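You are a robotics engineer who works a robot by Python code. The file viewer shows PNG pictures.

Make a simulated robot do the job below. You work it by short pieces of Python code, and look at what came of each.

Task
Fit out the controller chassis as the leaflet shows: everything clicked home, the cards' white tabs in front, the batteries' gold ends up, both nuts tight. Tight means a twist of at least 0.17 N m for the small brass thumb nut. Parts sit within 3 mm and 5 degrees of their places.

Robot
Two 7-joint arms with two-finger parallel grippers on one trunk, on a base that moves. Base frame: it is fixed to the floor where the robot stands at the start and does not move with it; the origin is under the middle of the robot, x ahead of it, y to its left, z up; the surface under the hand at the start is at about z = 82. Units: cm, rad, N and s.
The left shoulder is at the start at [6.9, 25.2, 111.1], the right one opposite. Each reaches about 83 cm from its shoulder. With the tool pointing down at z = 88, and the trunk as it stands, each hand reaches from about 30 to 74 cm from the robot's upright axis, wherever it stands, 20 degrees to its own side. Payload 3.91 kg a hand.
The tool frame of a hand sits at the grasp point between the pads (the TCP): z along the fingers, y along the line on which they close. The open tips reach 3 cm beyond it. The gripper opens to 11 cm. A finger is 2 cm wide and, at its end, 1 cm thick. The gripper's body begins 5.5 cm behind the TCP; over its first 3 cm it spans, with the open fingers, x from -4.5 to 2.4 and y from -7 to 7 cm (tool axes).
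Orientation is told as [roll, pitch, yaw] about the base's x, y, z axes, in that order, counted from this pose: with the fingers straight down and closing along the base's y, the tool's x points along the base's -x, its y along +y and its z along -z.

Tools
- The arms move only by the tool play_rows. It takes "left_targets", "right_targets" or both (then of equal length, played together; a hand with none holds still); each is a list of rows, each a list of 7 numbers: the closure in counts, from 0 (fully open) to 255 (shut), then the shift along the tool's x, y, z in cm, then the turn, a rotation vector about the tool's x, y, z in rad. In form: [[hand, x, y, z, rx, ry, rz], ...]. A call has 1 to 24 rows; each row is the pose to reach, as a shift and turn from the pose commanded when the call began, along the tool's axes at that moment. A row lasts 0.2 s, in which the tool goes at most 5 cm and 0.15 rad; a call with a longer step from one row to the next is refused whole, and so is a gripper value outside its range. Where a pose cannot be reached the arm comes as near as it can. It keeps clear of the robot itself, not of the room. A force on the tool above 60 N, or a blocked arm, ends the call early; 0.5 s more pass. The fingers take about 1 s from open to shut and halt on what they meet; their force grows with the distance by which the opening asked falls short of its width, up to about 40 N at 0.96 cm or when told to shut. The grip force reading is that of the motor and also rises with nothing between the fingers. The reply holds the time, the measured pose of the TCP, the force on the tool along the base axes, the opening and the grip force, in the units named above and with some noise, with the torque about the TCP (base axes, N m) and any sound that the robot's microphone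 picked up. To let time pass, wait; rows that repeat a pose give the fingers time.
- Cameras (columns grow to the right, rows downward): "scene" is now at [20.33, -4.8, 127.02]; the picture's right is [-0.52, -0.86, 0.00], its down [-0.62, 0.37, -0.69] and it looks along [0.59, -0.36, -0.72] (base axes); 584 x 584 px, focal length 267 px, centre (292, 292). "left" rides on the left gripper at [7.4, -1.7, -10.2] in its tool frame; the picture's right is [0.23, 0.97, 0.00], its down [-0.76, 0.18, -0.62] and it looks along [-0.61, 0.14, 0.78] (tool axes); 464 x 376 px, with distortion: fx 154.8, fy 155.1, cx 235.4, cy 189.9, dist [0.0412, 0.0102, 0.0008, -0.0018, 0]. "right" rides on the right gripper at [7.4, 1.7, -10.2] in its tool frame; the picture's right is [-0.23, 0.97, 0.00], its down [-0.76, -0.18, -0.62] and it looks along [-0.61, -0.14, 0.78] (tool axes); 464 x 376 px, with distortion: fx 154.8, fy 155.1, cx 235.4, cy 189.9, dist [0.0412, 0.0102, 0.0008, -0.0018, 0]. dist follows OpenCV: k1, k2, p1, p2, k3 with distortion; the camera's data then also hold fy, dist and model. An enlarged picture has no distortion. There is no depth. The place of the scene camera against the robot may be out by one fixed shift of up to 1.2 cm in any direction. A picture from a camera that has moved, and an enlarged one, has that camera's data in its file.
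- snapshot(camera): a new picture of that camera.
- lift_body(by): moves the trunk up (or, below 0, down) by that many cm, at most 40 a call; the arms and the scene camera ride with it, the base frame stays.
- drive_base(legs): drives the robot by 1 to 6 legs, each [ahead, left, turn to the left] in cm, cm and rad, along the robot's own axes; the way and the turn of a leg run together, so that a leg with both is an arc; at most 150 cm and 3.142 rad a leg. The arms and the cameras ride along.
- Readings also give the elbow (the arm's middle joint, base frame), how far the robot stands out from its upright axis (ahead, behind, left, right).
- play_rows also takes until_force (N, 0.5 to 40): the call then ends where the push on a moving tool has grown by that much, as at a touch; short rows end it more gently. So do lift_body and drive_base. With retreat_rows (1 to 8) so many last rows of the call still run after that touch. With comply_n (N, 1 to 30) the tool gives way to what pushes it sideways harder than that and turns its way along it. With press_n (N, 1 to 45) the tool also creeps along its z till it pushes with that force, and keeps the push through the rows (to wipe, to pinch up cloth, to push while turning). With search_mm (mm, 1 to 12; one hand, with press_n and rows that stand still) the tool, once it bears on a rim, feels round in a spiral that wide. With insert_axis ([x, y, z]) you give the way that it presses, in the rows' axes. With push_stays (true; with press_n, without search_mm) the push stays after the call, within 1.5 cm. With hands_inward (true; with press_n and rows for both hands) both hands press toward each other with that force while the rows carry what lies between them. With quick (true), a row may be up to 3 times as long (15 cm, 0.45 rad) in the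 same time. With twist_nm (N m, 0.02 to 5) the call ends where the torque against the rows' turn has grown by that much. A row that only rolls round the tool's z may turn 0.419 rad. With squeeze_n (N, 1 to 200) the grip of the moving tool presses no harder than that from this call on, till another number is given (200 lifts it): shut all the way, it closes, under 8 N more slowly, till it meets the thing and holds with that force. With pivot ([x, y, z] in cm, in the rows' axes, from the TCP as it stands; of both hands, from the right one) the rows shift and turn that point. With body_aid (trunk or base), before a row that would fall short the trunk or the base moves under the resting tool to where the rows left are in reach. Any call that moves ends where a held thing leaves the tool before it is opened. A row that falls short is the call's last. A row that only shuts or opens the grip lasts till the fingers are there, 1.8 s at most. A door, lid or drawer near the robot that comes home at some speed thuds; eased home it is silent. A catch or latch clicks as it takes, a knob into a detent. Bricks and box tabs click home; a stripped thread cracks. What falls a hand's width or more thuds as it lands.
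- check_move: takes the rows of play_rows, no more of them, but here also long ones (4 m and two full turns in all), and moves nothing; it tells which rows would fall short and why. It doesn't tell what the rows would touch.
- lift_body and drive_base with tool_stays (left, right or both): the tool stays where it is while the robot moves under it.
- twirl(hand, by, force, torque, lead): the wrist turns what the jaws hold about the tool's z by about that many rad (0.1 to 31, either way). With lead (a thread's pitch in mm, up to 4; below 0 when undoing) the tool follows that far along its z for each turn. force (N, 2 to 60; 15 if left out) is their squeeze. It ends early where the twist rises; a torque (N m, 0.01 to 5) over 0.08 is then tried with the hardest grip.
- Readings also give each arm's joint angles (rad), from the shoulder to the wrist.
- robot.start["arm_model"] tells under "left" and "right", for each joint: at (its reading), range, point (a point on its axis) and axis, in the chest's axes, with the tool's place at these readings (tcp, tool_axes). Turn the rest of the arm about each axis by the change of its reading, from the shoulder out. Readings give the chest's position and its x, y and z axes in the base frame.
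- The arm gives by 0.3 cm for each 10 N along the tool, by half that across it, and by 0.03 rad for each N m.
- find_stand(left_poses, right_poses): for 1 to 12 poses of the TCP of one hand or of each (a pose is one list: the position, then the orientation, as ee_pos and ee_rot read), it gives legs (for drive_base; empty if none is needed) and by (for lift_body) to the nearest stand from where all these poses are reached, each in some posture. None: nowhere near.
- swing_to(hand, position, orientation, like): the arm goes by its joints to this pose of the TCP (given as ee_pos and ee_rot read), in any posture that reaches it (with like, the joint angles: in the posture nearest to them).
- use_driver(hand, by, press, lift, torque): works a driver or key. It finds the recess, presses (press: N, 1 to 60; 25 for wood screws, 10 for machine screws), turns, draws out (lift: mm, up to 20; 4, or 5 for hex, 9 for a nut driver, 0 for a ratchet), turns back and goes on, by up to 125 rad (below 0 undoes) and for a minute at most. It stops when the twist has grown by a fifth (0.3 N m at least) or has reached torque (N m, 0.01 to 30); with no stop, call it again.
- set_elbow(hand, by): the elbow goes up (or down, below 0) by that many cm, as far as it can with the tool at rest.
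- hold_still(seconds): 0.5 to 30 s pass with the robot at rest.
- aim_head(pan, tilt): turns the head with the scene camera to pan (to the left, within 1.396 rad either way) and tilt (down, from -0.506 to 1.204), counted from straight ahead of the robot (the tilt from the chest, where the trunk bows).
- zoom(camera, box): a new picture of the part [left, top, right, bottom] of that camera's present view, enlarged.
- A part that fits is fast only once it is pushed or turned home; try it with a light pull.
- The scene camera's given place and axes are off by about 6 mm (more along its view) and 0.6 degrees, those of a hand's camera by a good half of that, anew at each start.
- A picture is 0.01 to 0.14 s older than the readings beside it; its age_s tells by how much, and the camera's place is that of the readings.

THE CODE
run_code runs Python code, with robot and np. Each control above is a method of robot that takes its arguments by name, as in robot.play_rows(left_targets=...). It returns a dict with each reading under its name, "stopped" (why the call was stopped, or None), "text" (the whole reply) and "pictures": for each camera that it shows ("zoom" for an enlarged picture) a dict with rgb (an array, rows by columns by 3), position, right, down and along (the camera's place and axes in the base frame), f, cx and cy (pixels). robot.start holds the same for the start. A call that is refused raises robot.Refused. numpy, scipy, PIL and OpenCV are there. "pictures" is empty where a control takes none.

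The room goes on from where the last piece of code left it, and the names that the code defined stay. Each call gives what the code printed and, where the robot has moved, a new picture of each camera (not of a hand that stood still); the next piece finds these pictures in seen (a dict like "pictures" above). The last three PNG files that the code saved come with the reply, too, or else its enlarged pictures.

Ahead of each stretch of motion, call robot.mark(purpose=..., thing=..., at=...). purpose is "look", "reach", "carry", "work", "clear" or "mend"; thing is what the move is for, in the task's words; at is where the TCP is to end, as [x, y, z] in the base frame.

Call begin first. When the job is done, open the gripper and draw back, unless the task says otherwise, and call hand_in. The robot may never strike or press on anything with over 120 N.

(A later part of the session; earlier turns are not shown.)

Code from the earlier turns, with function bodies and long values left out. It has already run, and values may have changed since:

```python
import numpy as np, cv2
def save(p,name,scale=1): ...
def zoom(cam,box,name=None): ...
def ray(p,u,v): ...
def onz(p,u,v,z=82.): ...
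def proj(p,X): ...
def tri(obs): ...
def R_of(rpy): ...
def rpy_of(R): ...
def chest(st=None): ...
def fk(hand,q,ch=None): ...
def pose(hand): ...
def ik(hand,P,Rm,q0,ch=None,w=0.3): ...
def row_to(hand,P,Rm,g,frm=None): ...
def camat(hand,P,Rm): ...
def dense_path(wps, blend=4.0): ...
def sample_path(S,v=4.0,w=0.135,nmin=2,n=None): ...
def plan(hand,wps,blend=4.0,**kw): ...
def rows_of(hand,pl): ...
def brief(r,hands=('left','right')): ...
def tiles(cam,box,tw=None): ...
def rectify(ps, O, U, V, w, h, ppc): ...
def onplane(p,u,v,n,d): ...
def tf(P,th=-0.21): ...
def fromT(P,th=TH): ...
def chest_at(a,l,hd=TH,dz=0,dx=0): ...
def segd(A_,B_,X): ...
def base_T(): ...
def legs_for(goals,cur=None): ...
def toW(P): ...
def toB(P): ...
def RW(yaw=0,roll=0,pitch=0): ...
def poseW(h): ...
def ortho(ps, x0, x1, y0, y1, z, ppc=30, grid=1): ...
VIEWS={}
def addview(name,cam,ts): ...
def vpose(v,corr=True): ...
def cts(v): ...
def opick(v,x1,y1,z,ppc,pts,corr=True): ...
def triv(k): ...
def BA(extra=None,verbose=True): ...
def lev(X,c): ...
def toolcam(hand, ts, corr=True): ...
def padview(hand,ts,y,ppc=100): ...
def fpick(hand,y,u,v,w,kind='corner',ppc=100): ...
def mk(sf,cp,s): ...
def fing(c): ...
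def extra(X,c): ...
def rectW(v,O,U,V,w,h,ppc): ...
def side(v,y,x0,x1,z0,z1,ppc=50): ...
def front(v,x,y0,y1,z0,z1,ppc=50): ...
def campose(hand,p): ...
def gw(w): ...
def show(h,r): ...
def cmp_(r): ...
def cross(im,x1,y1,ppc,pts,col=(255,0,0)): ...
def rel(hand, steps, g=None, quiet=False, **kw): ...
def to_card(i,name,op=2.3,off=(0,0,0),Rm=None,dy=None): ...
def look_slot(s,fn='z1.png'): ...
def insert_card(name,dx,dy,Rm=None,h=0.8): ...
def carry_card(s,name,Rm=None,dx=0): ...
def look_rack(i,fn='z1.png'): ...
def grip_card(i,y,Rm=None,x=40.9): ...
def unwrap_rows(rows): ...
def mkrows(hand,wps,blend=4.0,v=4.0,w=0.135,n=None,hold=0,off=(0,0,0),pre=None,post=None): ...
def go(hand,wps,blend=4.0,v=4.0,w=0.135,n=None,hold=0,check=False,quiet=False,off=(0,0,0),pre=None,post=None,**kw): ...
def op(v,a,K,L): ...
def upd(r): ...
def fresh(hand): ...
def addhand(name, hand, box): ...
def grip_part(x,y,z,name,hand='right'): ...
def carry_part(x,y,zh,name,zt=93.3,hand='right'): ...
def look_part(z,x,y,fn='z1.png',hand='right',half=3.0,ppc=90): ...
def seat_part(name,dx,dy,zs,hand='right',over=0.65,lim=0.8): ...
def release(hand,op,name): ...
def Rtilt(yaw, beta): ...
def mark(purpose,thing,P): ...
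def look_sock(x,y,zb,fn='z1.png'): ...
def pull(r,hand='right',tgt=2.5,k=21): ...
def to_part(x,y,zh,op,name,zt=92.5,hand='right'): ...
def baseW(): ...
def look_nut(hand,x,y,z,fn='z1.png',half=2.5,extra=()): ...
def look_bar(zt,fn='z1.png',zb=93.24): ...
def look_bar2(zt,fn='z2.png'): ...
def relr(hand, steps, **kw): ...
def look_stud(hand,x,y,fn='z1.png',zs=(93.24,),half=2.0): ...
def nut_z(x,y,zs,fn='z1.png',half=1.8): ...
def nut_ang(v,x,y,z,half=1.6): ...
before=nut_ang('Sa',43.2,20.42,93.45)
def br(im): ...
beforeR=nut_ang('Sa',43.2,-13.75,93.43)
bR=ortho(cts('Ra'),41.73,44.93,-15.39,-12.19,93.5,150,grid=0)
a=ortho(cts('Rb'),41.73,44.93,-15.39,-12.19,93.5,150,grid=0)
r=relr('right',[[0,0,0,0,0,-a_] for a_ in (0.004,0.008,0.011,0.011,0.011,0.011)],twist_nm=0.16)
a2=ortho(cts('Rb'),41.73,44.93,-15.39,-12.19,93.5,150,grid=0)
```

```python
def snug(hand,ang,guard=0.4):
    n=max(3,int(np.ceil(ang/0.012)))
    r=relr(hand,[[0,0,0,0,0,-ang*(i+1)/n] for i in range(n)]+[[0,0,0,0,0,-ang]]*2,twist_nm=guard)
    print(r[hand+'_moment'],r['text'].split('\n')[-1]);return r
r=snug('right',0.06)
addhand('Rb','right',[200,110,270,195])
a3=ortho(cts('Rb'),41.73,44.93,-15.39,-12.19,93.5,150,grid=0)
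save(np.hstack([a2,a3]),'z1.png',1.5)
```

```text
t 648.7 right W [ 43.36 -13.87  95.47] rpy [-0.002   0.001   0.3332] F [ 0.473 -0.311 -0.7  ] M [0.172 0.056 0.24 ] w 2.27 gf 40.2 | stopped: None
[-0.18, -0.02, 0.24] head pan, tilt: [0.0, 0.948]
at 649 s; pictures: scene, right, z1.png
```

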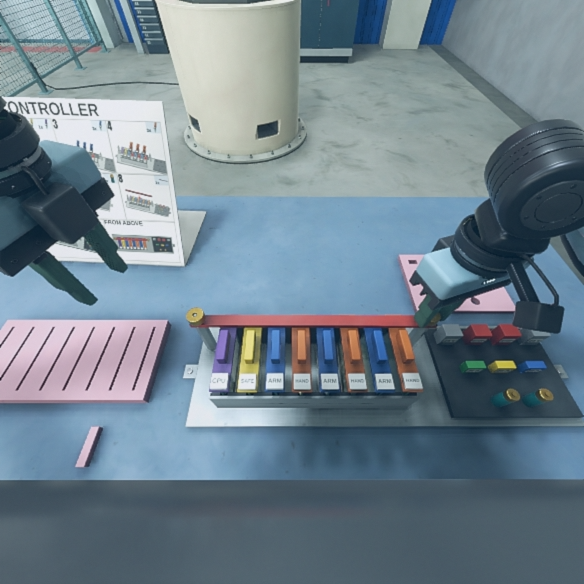

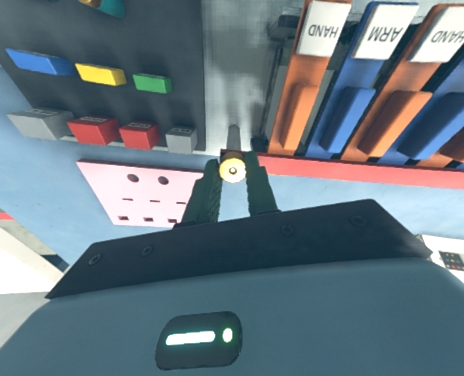

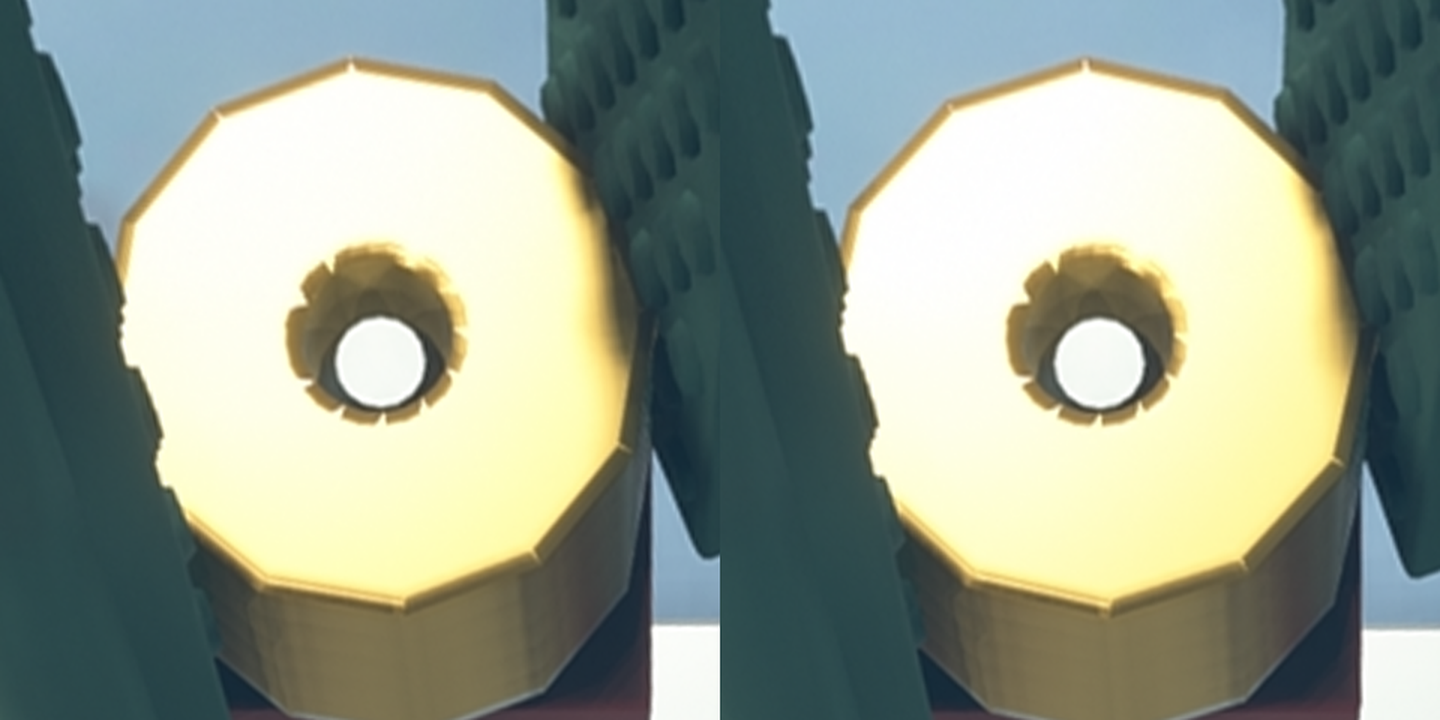

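```python
r=release('right',3.7,'right brass thumb nut')
assert r['right_gripper_width']>3.4
fresh('right');P=poseW('right')[0]
mark('clear','right brass thumb nut',[41,-22,107])
r=go('right',[([P[0],P[1],100],None),([41,-22,107],None)],blend=3)
addview('Sa','scene',tiles('scene',[400,285,465,350])+tiles('scene',[165,285,230,350]))
afterR=nut_ang('Sa',43.2,-13.75,93.43);beforeL=nut_ang('Sa',43.2,20.42,93.43)
save(np.hstack([beforeR,afterR,before,beforeL]),'z2.png')
mark('reach','left brass thumb nut',[43.25,20.36,95.62])
r=go('left',[([43.25,20.36,100.5],RW(-1.905)),([43.25,20.36,96.6],None),([43.25,20.36,95.62],None,gw(3.3))],blend=2.5,v=3,hold=1)
c=look_stud('left',43.2,20.42,zs=(91.78,))
```

```text
t 649.5 right W [ 43.37 -13.88  95.47] rpy [0.     0.001  0.3262] F [ 0.942 -0.112 -0.6  ] M [-0.022  0.006  0.   ] w 3.7 gf 0.0 | stopped: None
t 651.2 right W [ 40.73 -21.86 107.14] rpy [0.001  0.001  0.3262] F [-0.098 -0.02  -0.4  ] M [-0.006  0.029  0.03 ] w 3.7 gf 0.0 | stopped: None
   cam-pose [ 40.73  -21.856 107.14 ] [0.001 0.001 0.326]
t 653.0 left W [43.32 20.38 95.73] rpy [ 0.001 -0.004 -1.909] F [-0.493  0.409  0.9  ] M [-0.004  0.02   0.04 ] w 3.33 gf 0.0 | stopped: None
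   cam-pose [43.324 20.381 95.73 ] [ 0.001 -0.004 -1.909]
dcam [-0.066  0.12  -0.135] cam [ 44.232  27.511 105.459] pose [43.324 20.381 95.73 ] [ 0.001 -0.004 -1.909]
scene [ 23.233   6.673 126.695]
at 653 s; pictures: scene, right, left, z2.png, z1.png
```

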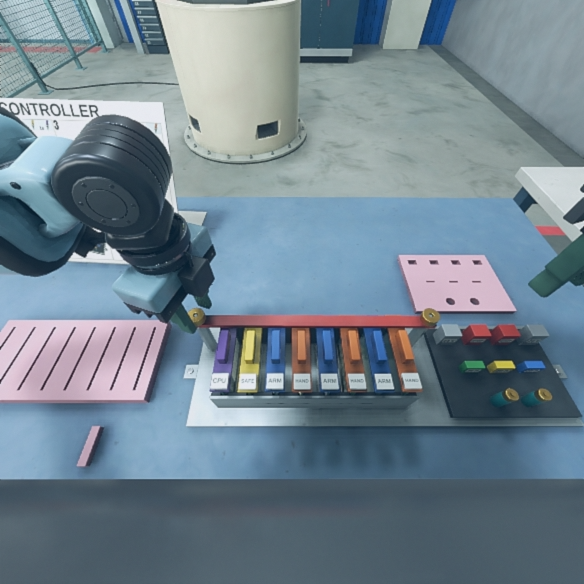

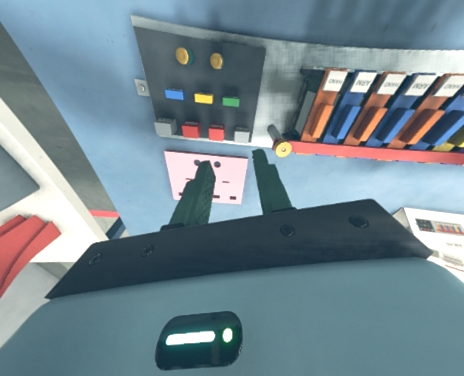

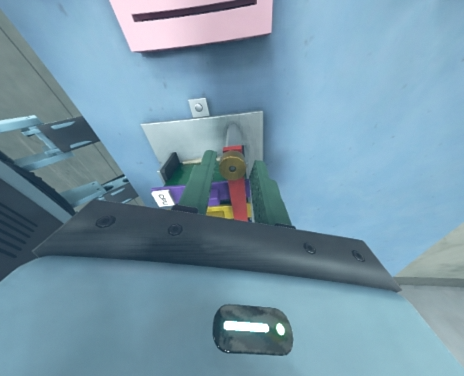

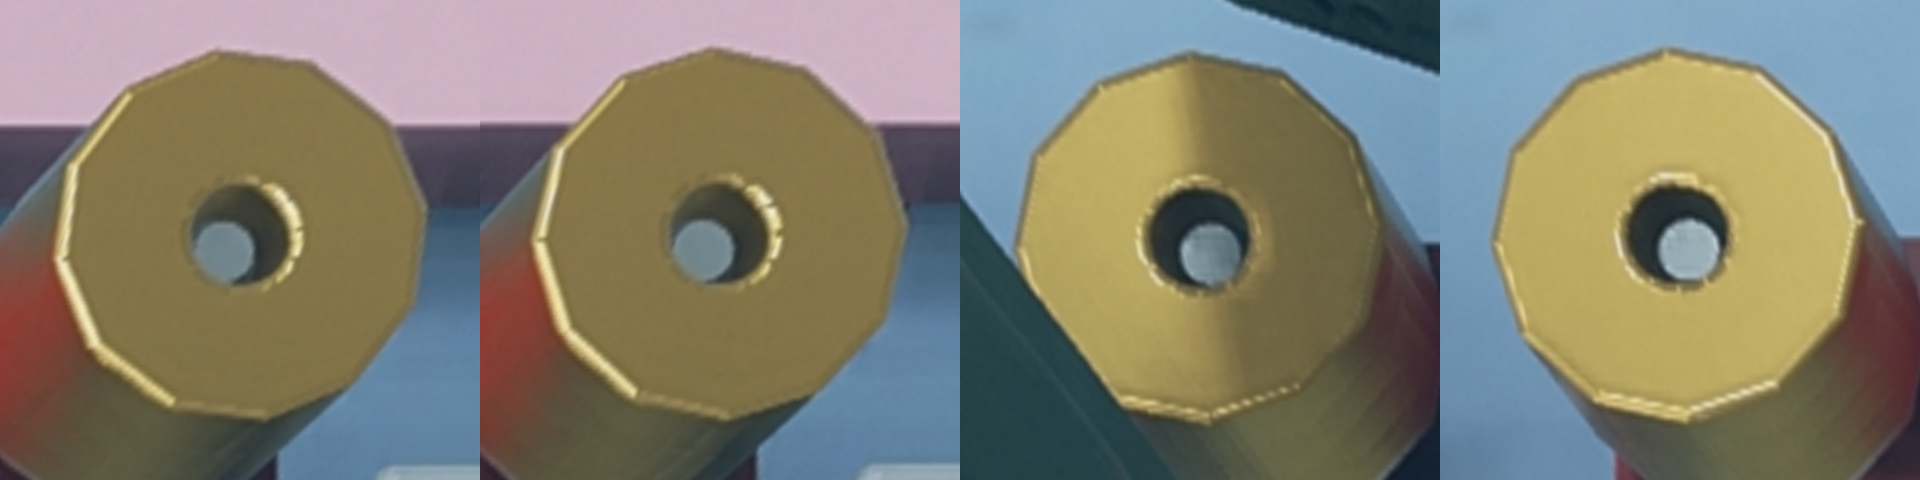

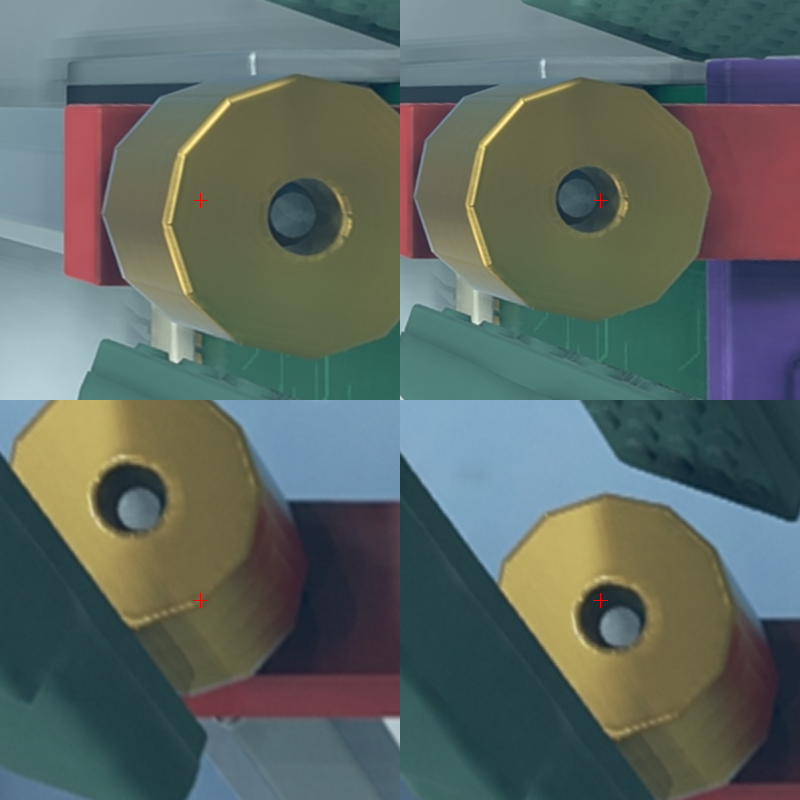

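```python
bL=ortho(cts('La'),41.6,44.8,18.8,22.0,93.55,150,grid=0)
mark('work','left brass thumb nut',poseW('left')[0])
r=rel('left',[[-0.09,0.05,-0.05,gw(3.0)],[-0.09,0.05,-0.05,255],[-0.09,0.05,-0.05,255]],squeeze_n=200)
r=snug('left',0.075)
addhand('Lb','left',[200,110,270,195])
aL=ortho(cts('Lb'),41.6,44.8,18.8,22.0,93.55,150,grid=0)
save(np.hstack([br(bL),br(aL)]),'z1.png',1.5)
```

```text
t 653.8 left W [43.33 20.45 95.7 ] rpy [ 0.001 -0.004 -1.909] F [-1.017 -0.516  1.6  ] M [-0.128 -0.169 -0.01 ] w 2.21 gf 39.9 | stopped: None
t 656.5 left W [43.33 20.45 95.7 ] rpy [ 0.001 -0.004 -1.971] F [-0.553  0.703  3.7  ] M [0.05  0.102 0.34 ] w 2.21 gf 40.5 | stopped: None
[-0.07, -0.09, 0.34] head pan, tilt: [0.0, 0.948]
at 657 s; pictures: scene, left, z1.png
```

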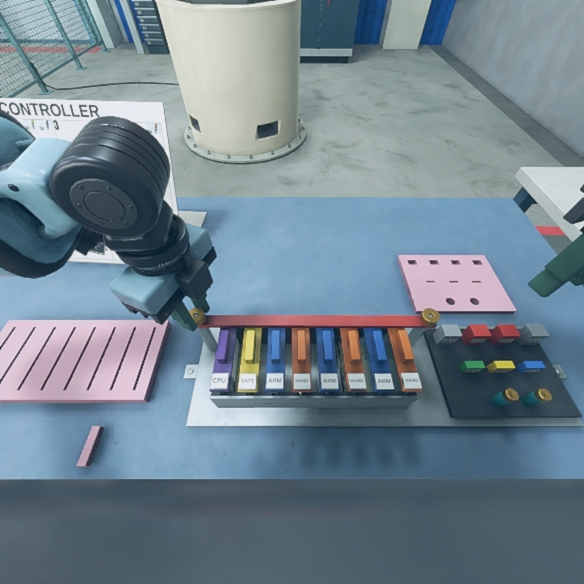

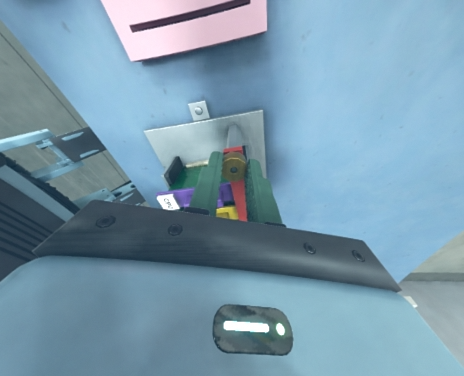

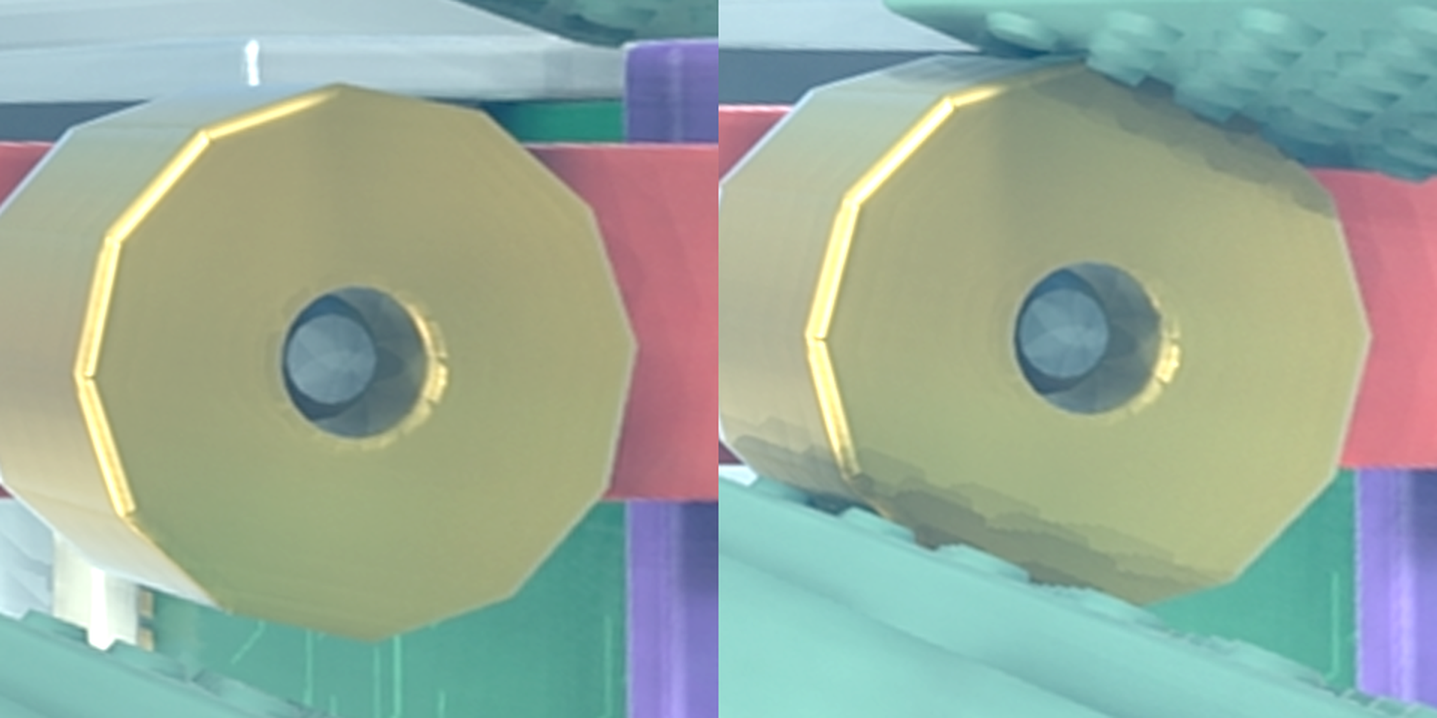

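```python
r=release('left',3.8,'left brass thumb nut')
assert r['left_gripper_width']>3.5
fresh('left');P=poseW('left')[0]
mark('clear','left brass thumb nut',[40,32,108])
r=go('left',[([P[0],P[1],100],None),([40,32,108],None)],blend=3)
addview('SF','scene',tiles('scene',[160,295,584,440]));print(toW(vpose('SF')[0]))
im1=ortho(cts('SF'),28,49,-17,25,90.95,36,grid=0)
save(im1,'z1.png')
im2=np.hstack([ortho(cts('SF'),30,48,-39,-16,z,28,grid=0) for z in (87.2,85.8)])
save(im2,'z2.png')
zoom('scene',[0,130,200,270],'z3.png')
```

```text
t 657.3 left W [43.36 20.54 95.57] rpy [ 0.002 -0.006 -1.978] F [-0.19 -1.06  0.5 ] M [-0.022  0.006  0.   ] w 3.83 gf 0.0 | stopped: None
t 659.2 left W [ 39.93  31.98 108.06] rpy [ 0.002 -0.006 -1.978] F [-0.219  0.567 -0.7  ] M [-0.01  -0.002  0.04 ] w 3.83 gf 0.1 | stopped: None
   cam-pose [ 39.928  31.984 108.06 ] [ 0.002 -0.006 -1.978]
[ 23.243   6.675 126.655]
at 659 s; pictures: scene, left, z1.png, z2.png, z3.png
```

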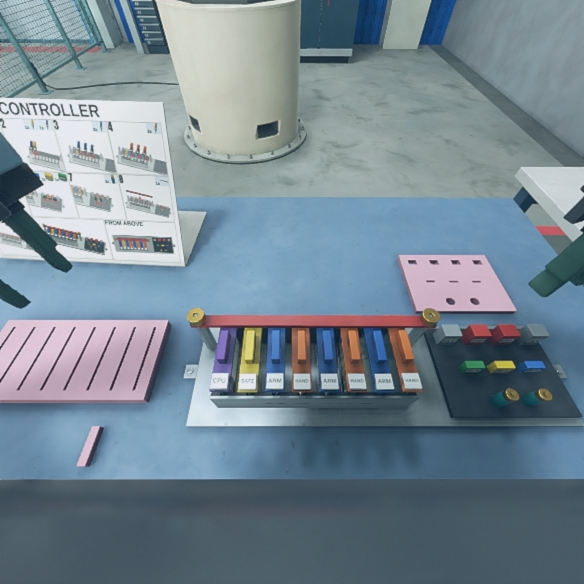

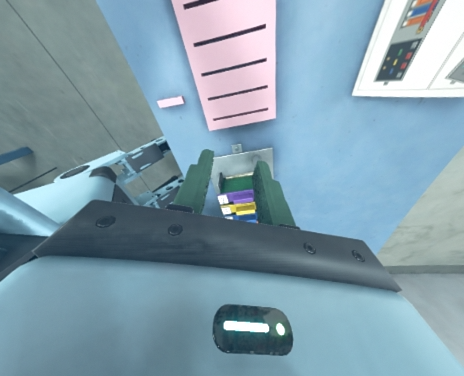

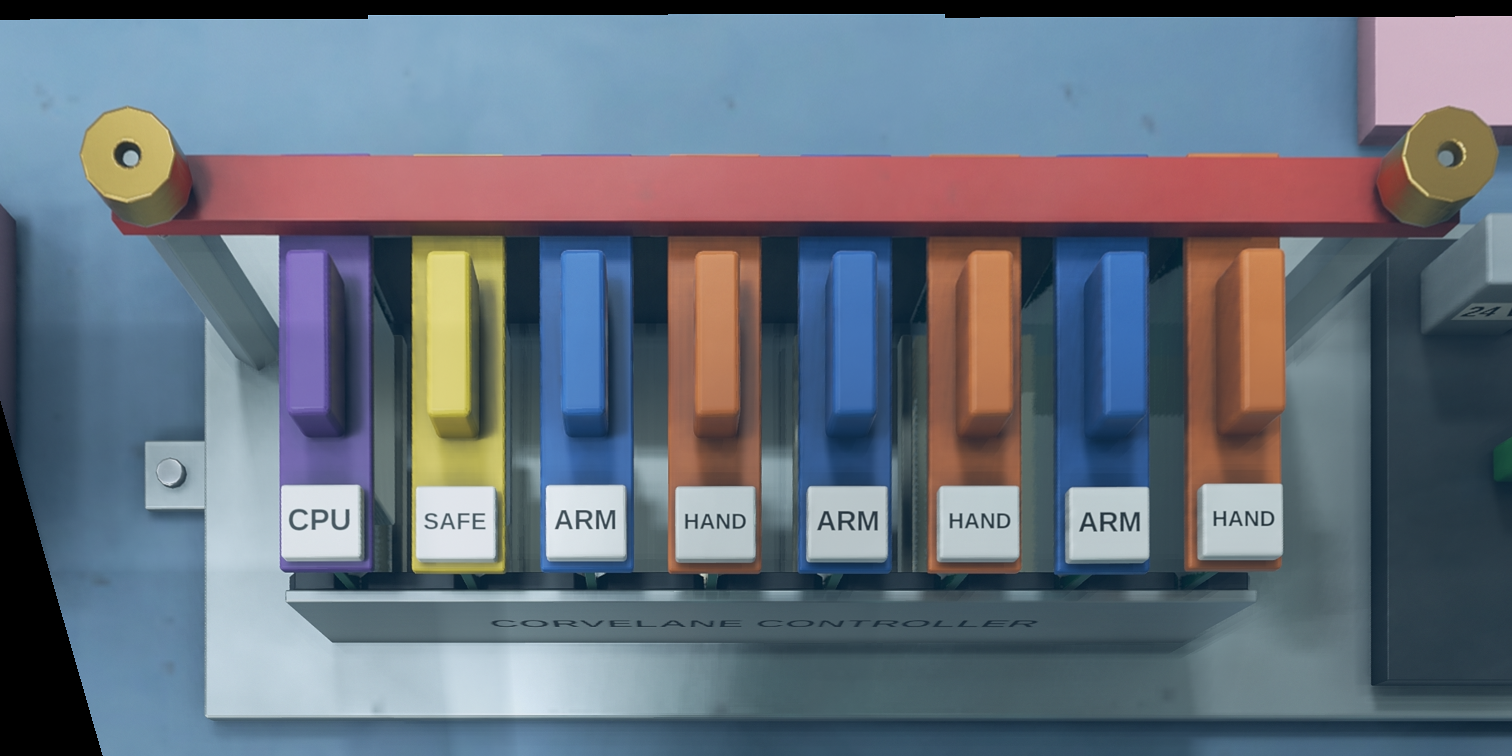

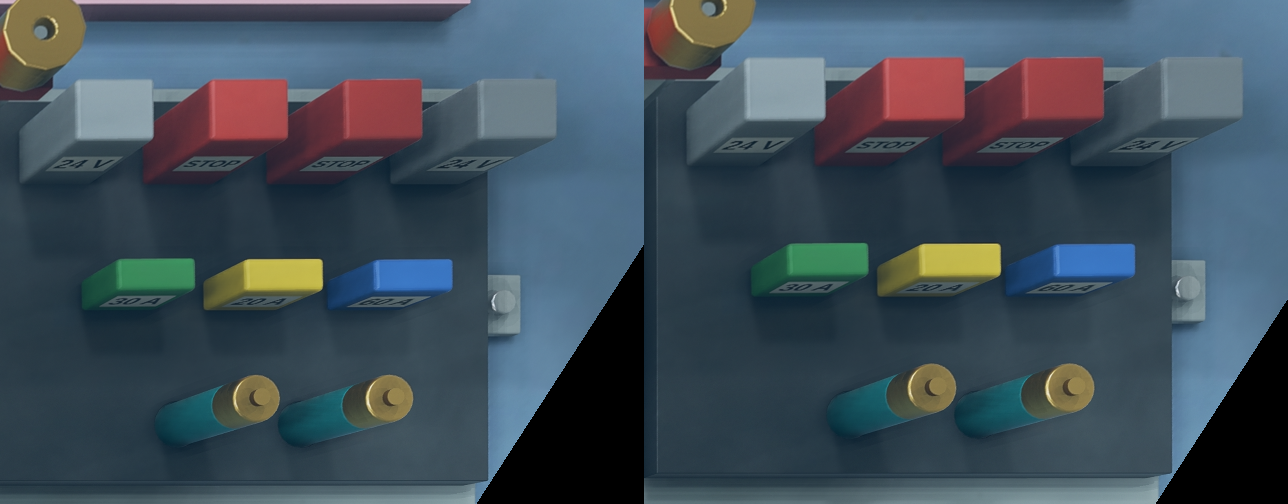

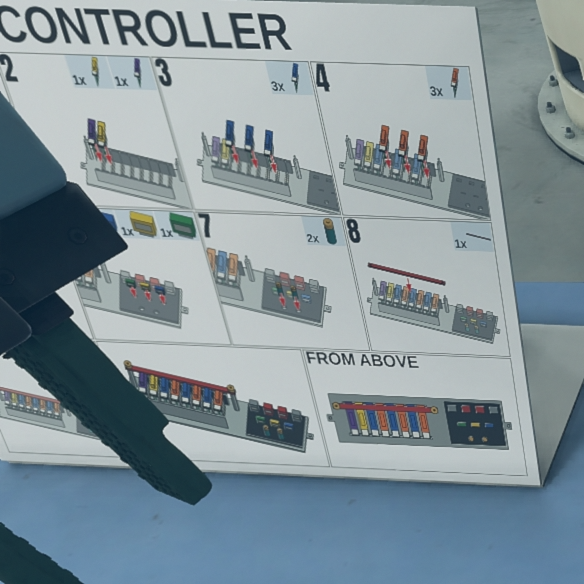

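```python
addhand('RF','right',[280,50,464,190]);print(toW(vpose('RF')[0]),VIEWS['RF']['dcam'])
ims=[]
for v in ('SF','RF'):
    ims.append(ortho(cts(v),32,46.0001,-11.5,4.0001,91.3,60,grid=1))
save(np.hstack(ims),'z1.png')
ims=[]
for v in ('S11','SF'):
    ims.append(ortho(cts(v),32,46.0001,-11.5,4.0001,91.3,60,grid=1))
save(np.hstack(ims),'z2.png')
zoom('right',[290,55,400,160],'z3.png')
```

```text
[ 33.755 -22.305 116.675] [ 0.164 -0.061  0.015]
at 659 s; pictures: z1.png, z2.png, z3.png
```

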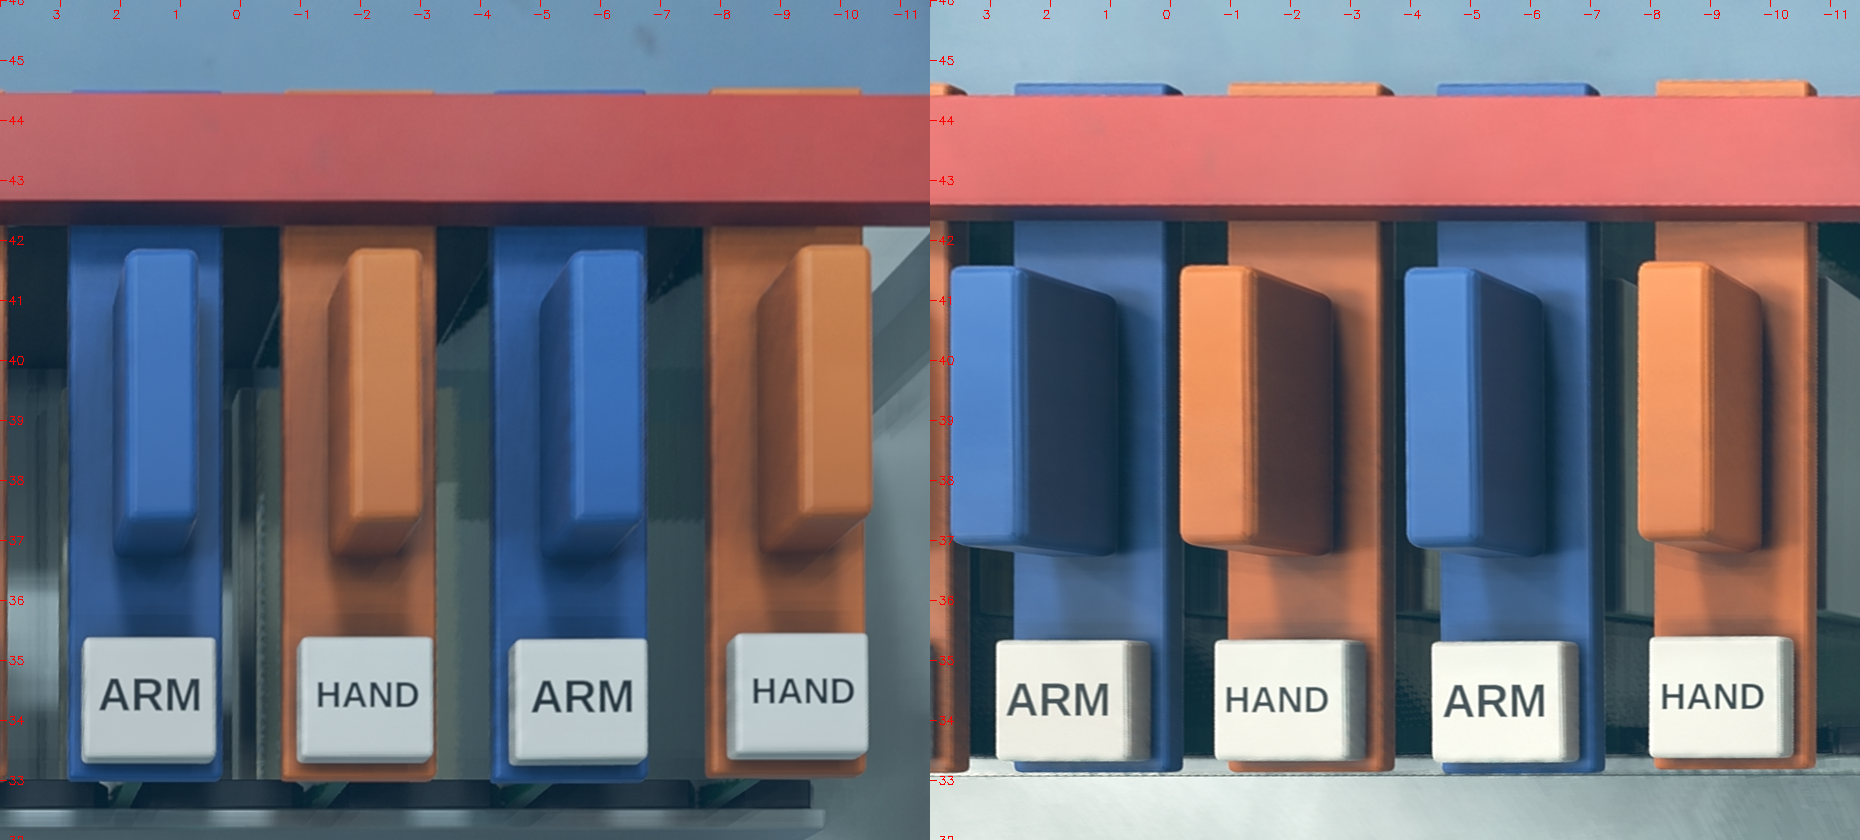

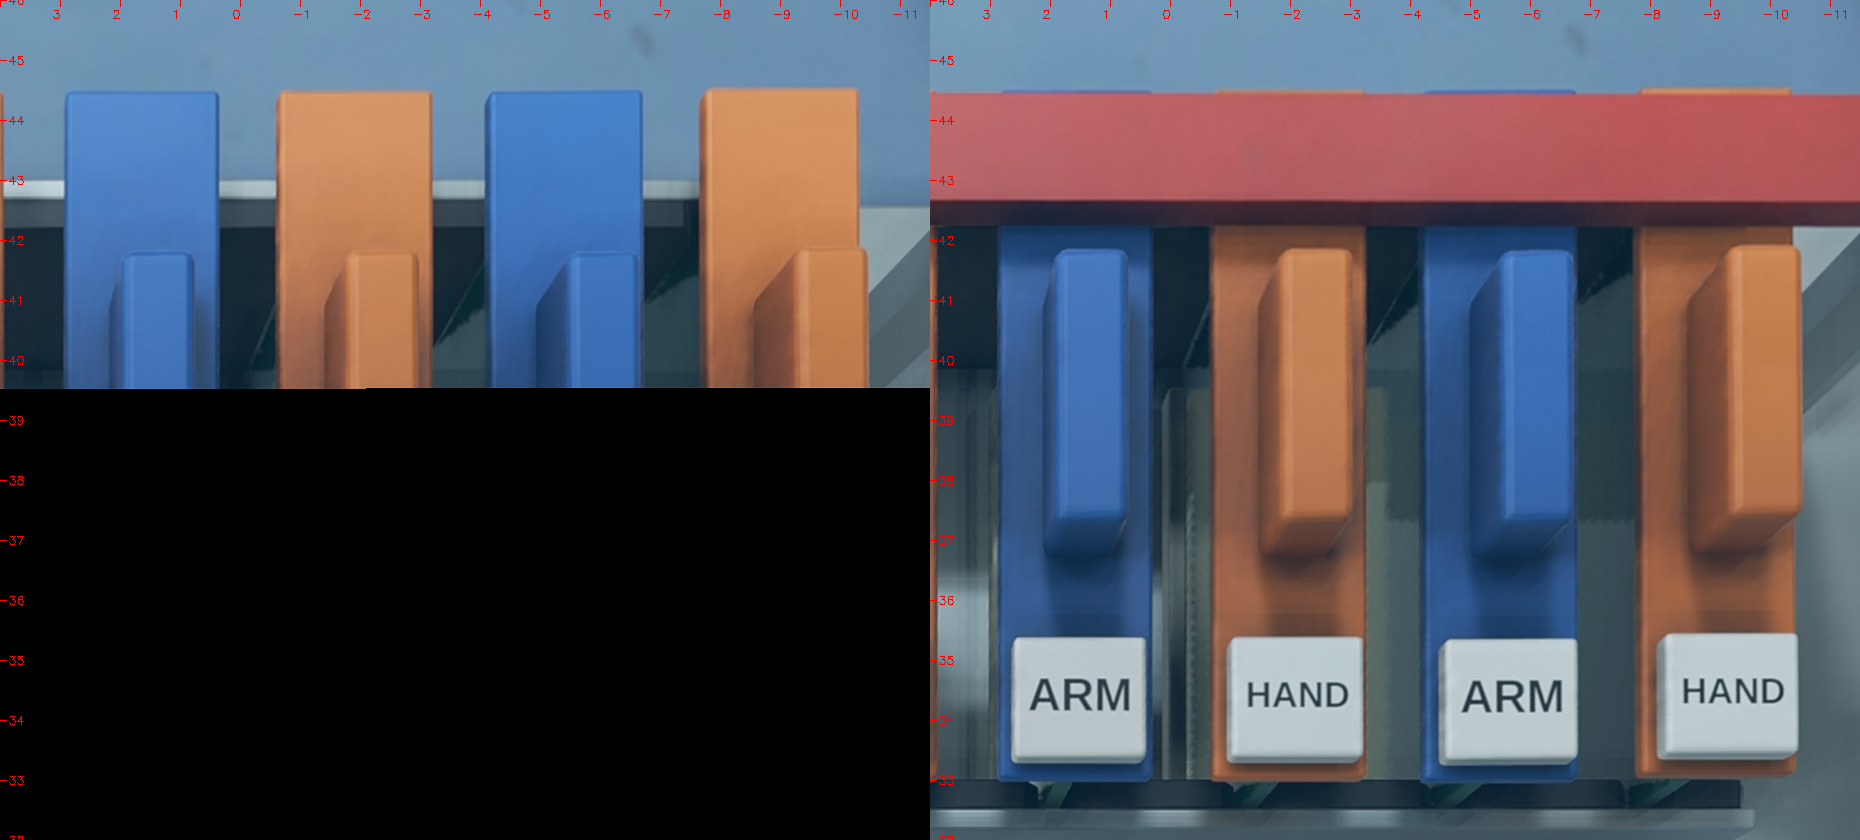

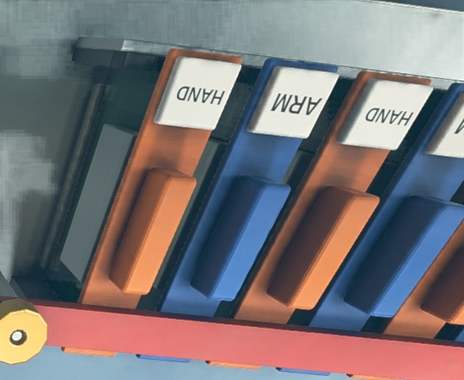

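```python
addhand('RF','right',[280,40,464,200])
def patch(v,y,z,pad=0.0,ppc=100):
    im=ortho(cts(v),33.7-pad,35.1+pad+1e-4,y-0.95-pad,y+0.95+pad+1e-4,z,ppc,grid=0)
    g=cv2.cvtColor(im,cv2.COLOR_RGB2GRAY).astype(np.float32);return cv2.GaussianBlur(g,(0,0),2)
def sub(m):
    j,i=np.unravel_index(m.argmax(),m.shape)
    f=lambda a,b,c:0.5*(a-c)/(a-2*b+c)
    return i+f(*m[j,i-1:i+2]),j+f(*m[j-1:j+2,i]),m.max()
cs,cr=toW(vpose('SF')[0]),toW(vpose('RF')[0]);z0=91.45
for k in range(2,8):
    y=15.8-3.6*k
    a=patch('SF',y,z0);b=patch('RF',y,z0,0.7)
    u,v,s=sub(cv2.matchTemplate(b,a,cv2.TM_CCOEFF_NORMED))
    dy=-(u-70)/100;dx=-(v-70)/100
    ky=(y-cr[1])/(cr[2]-z0)-(y-cs[1])/(cs[2]-z0)
    print(k+1,'dy %.3f dx %.3f score %.2f  z %.3f'%(dy,dx,s,z0+dy/ky))
```

```text
Traceback (most recent call last):
  File "code161", line 13, in <module>
    u,v,s=sub(cv2.matchTemplate(b,a,cv2.TM_CCOEFF_NORMED))
          ~~~^^^^^^^^^^^^^^^^^^^^^^^^^^^^^^^^^^^^^^^^^^^^^
  File "code161", line 8, in sub
    return i+f(*m[j,i-1:i+2]),j+f(*m[j-1:j+2,i]),m.max()
             ~^^^^^^^^^^^^^^^
TypeError: sub.<locals>.<lambda>() missing 1 required positional argument: 'c'
at 659 s; pictures: 1429_zoom.png, 1430_zoom.png, 1431_zoom.png
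```

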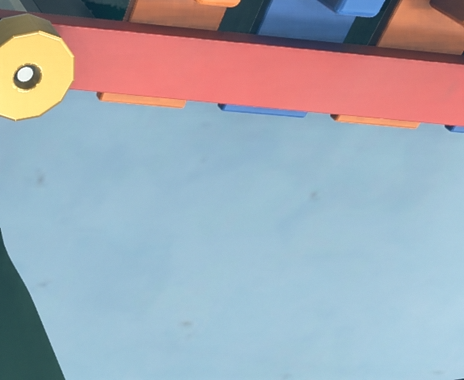

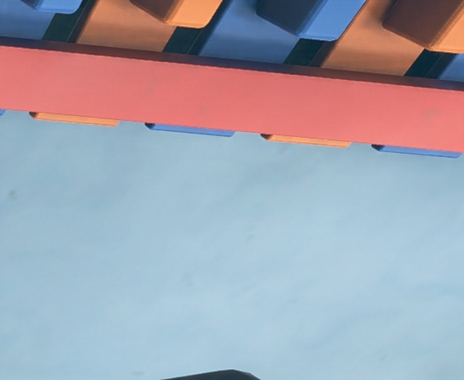

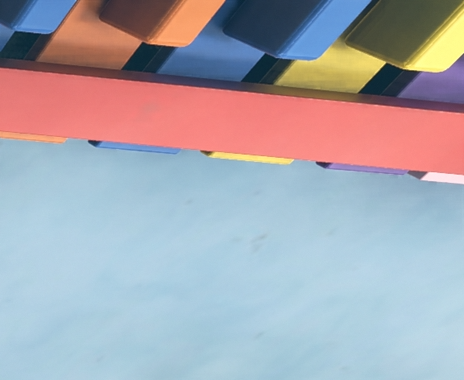

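```python
save(np.vstack([ortho(cts(v),32.5,36.0001,-11.5,18.5001,91.6,50,grid=1) for v in('SF','RF')]),'z1.png')
z0=91.6
for k in range(8):
    y=15.85-3.585*k
    try:
        a=patch('SF',y,z0);b=patch('RF',y,z0,0.35)
        u,v,s=sub(cv2.matchTemplate(b,a,cv2.TM_CCOEFF_NORMED))
        dy=-(u-35)/100;dx=-(v-35)/100
        ky=(y-cr[1])/(cr[2]-z0)-(y-cs[1])/(cs[2]-z0)
        print(k+1,'dy %.3f dx %.3f score %.2f  z %.3f'%(dy,dx,s,z0+dy/ky))
    except Exception as e: print(k+1,'no match')
```

```text
1 no match
2 no match
3 dy 0.103 dx -0.021 score 0.11  z 91.687
4 dy 0.065 dx -0.000 score 0.99  z 91.657
5 dy 0.036 dx 0.006 score 0.99  z 91.633
6 dy 0.031 dx 0.006 score 0.99  z 91.629
7 dy -0.004 dx 0.014 score 0.99  z 91.596
8 dy 0.052 dx -0.005 score 0.99  z 91.654
at 659 s; pictures: z1.png
```

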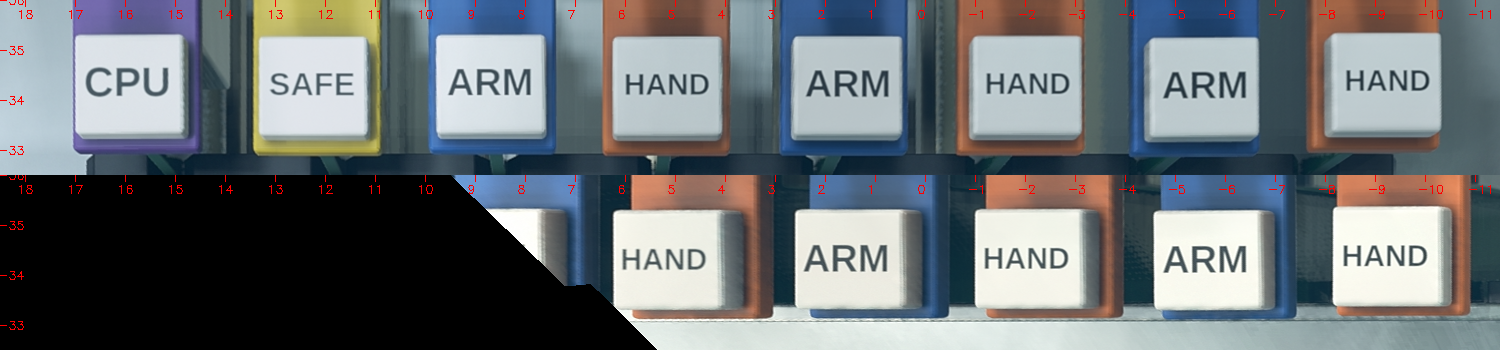

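Request:
hand_in()

```text
Handed in.
```

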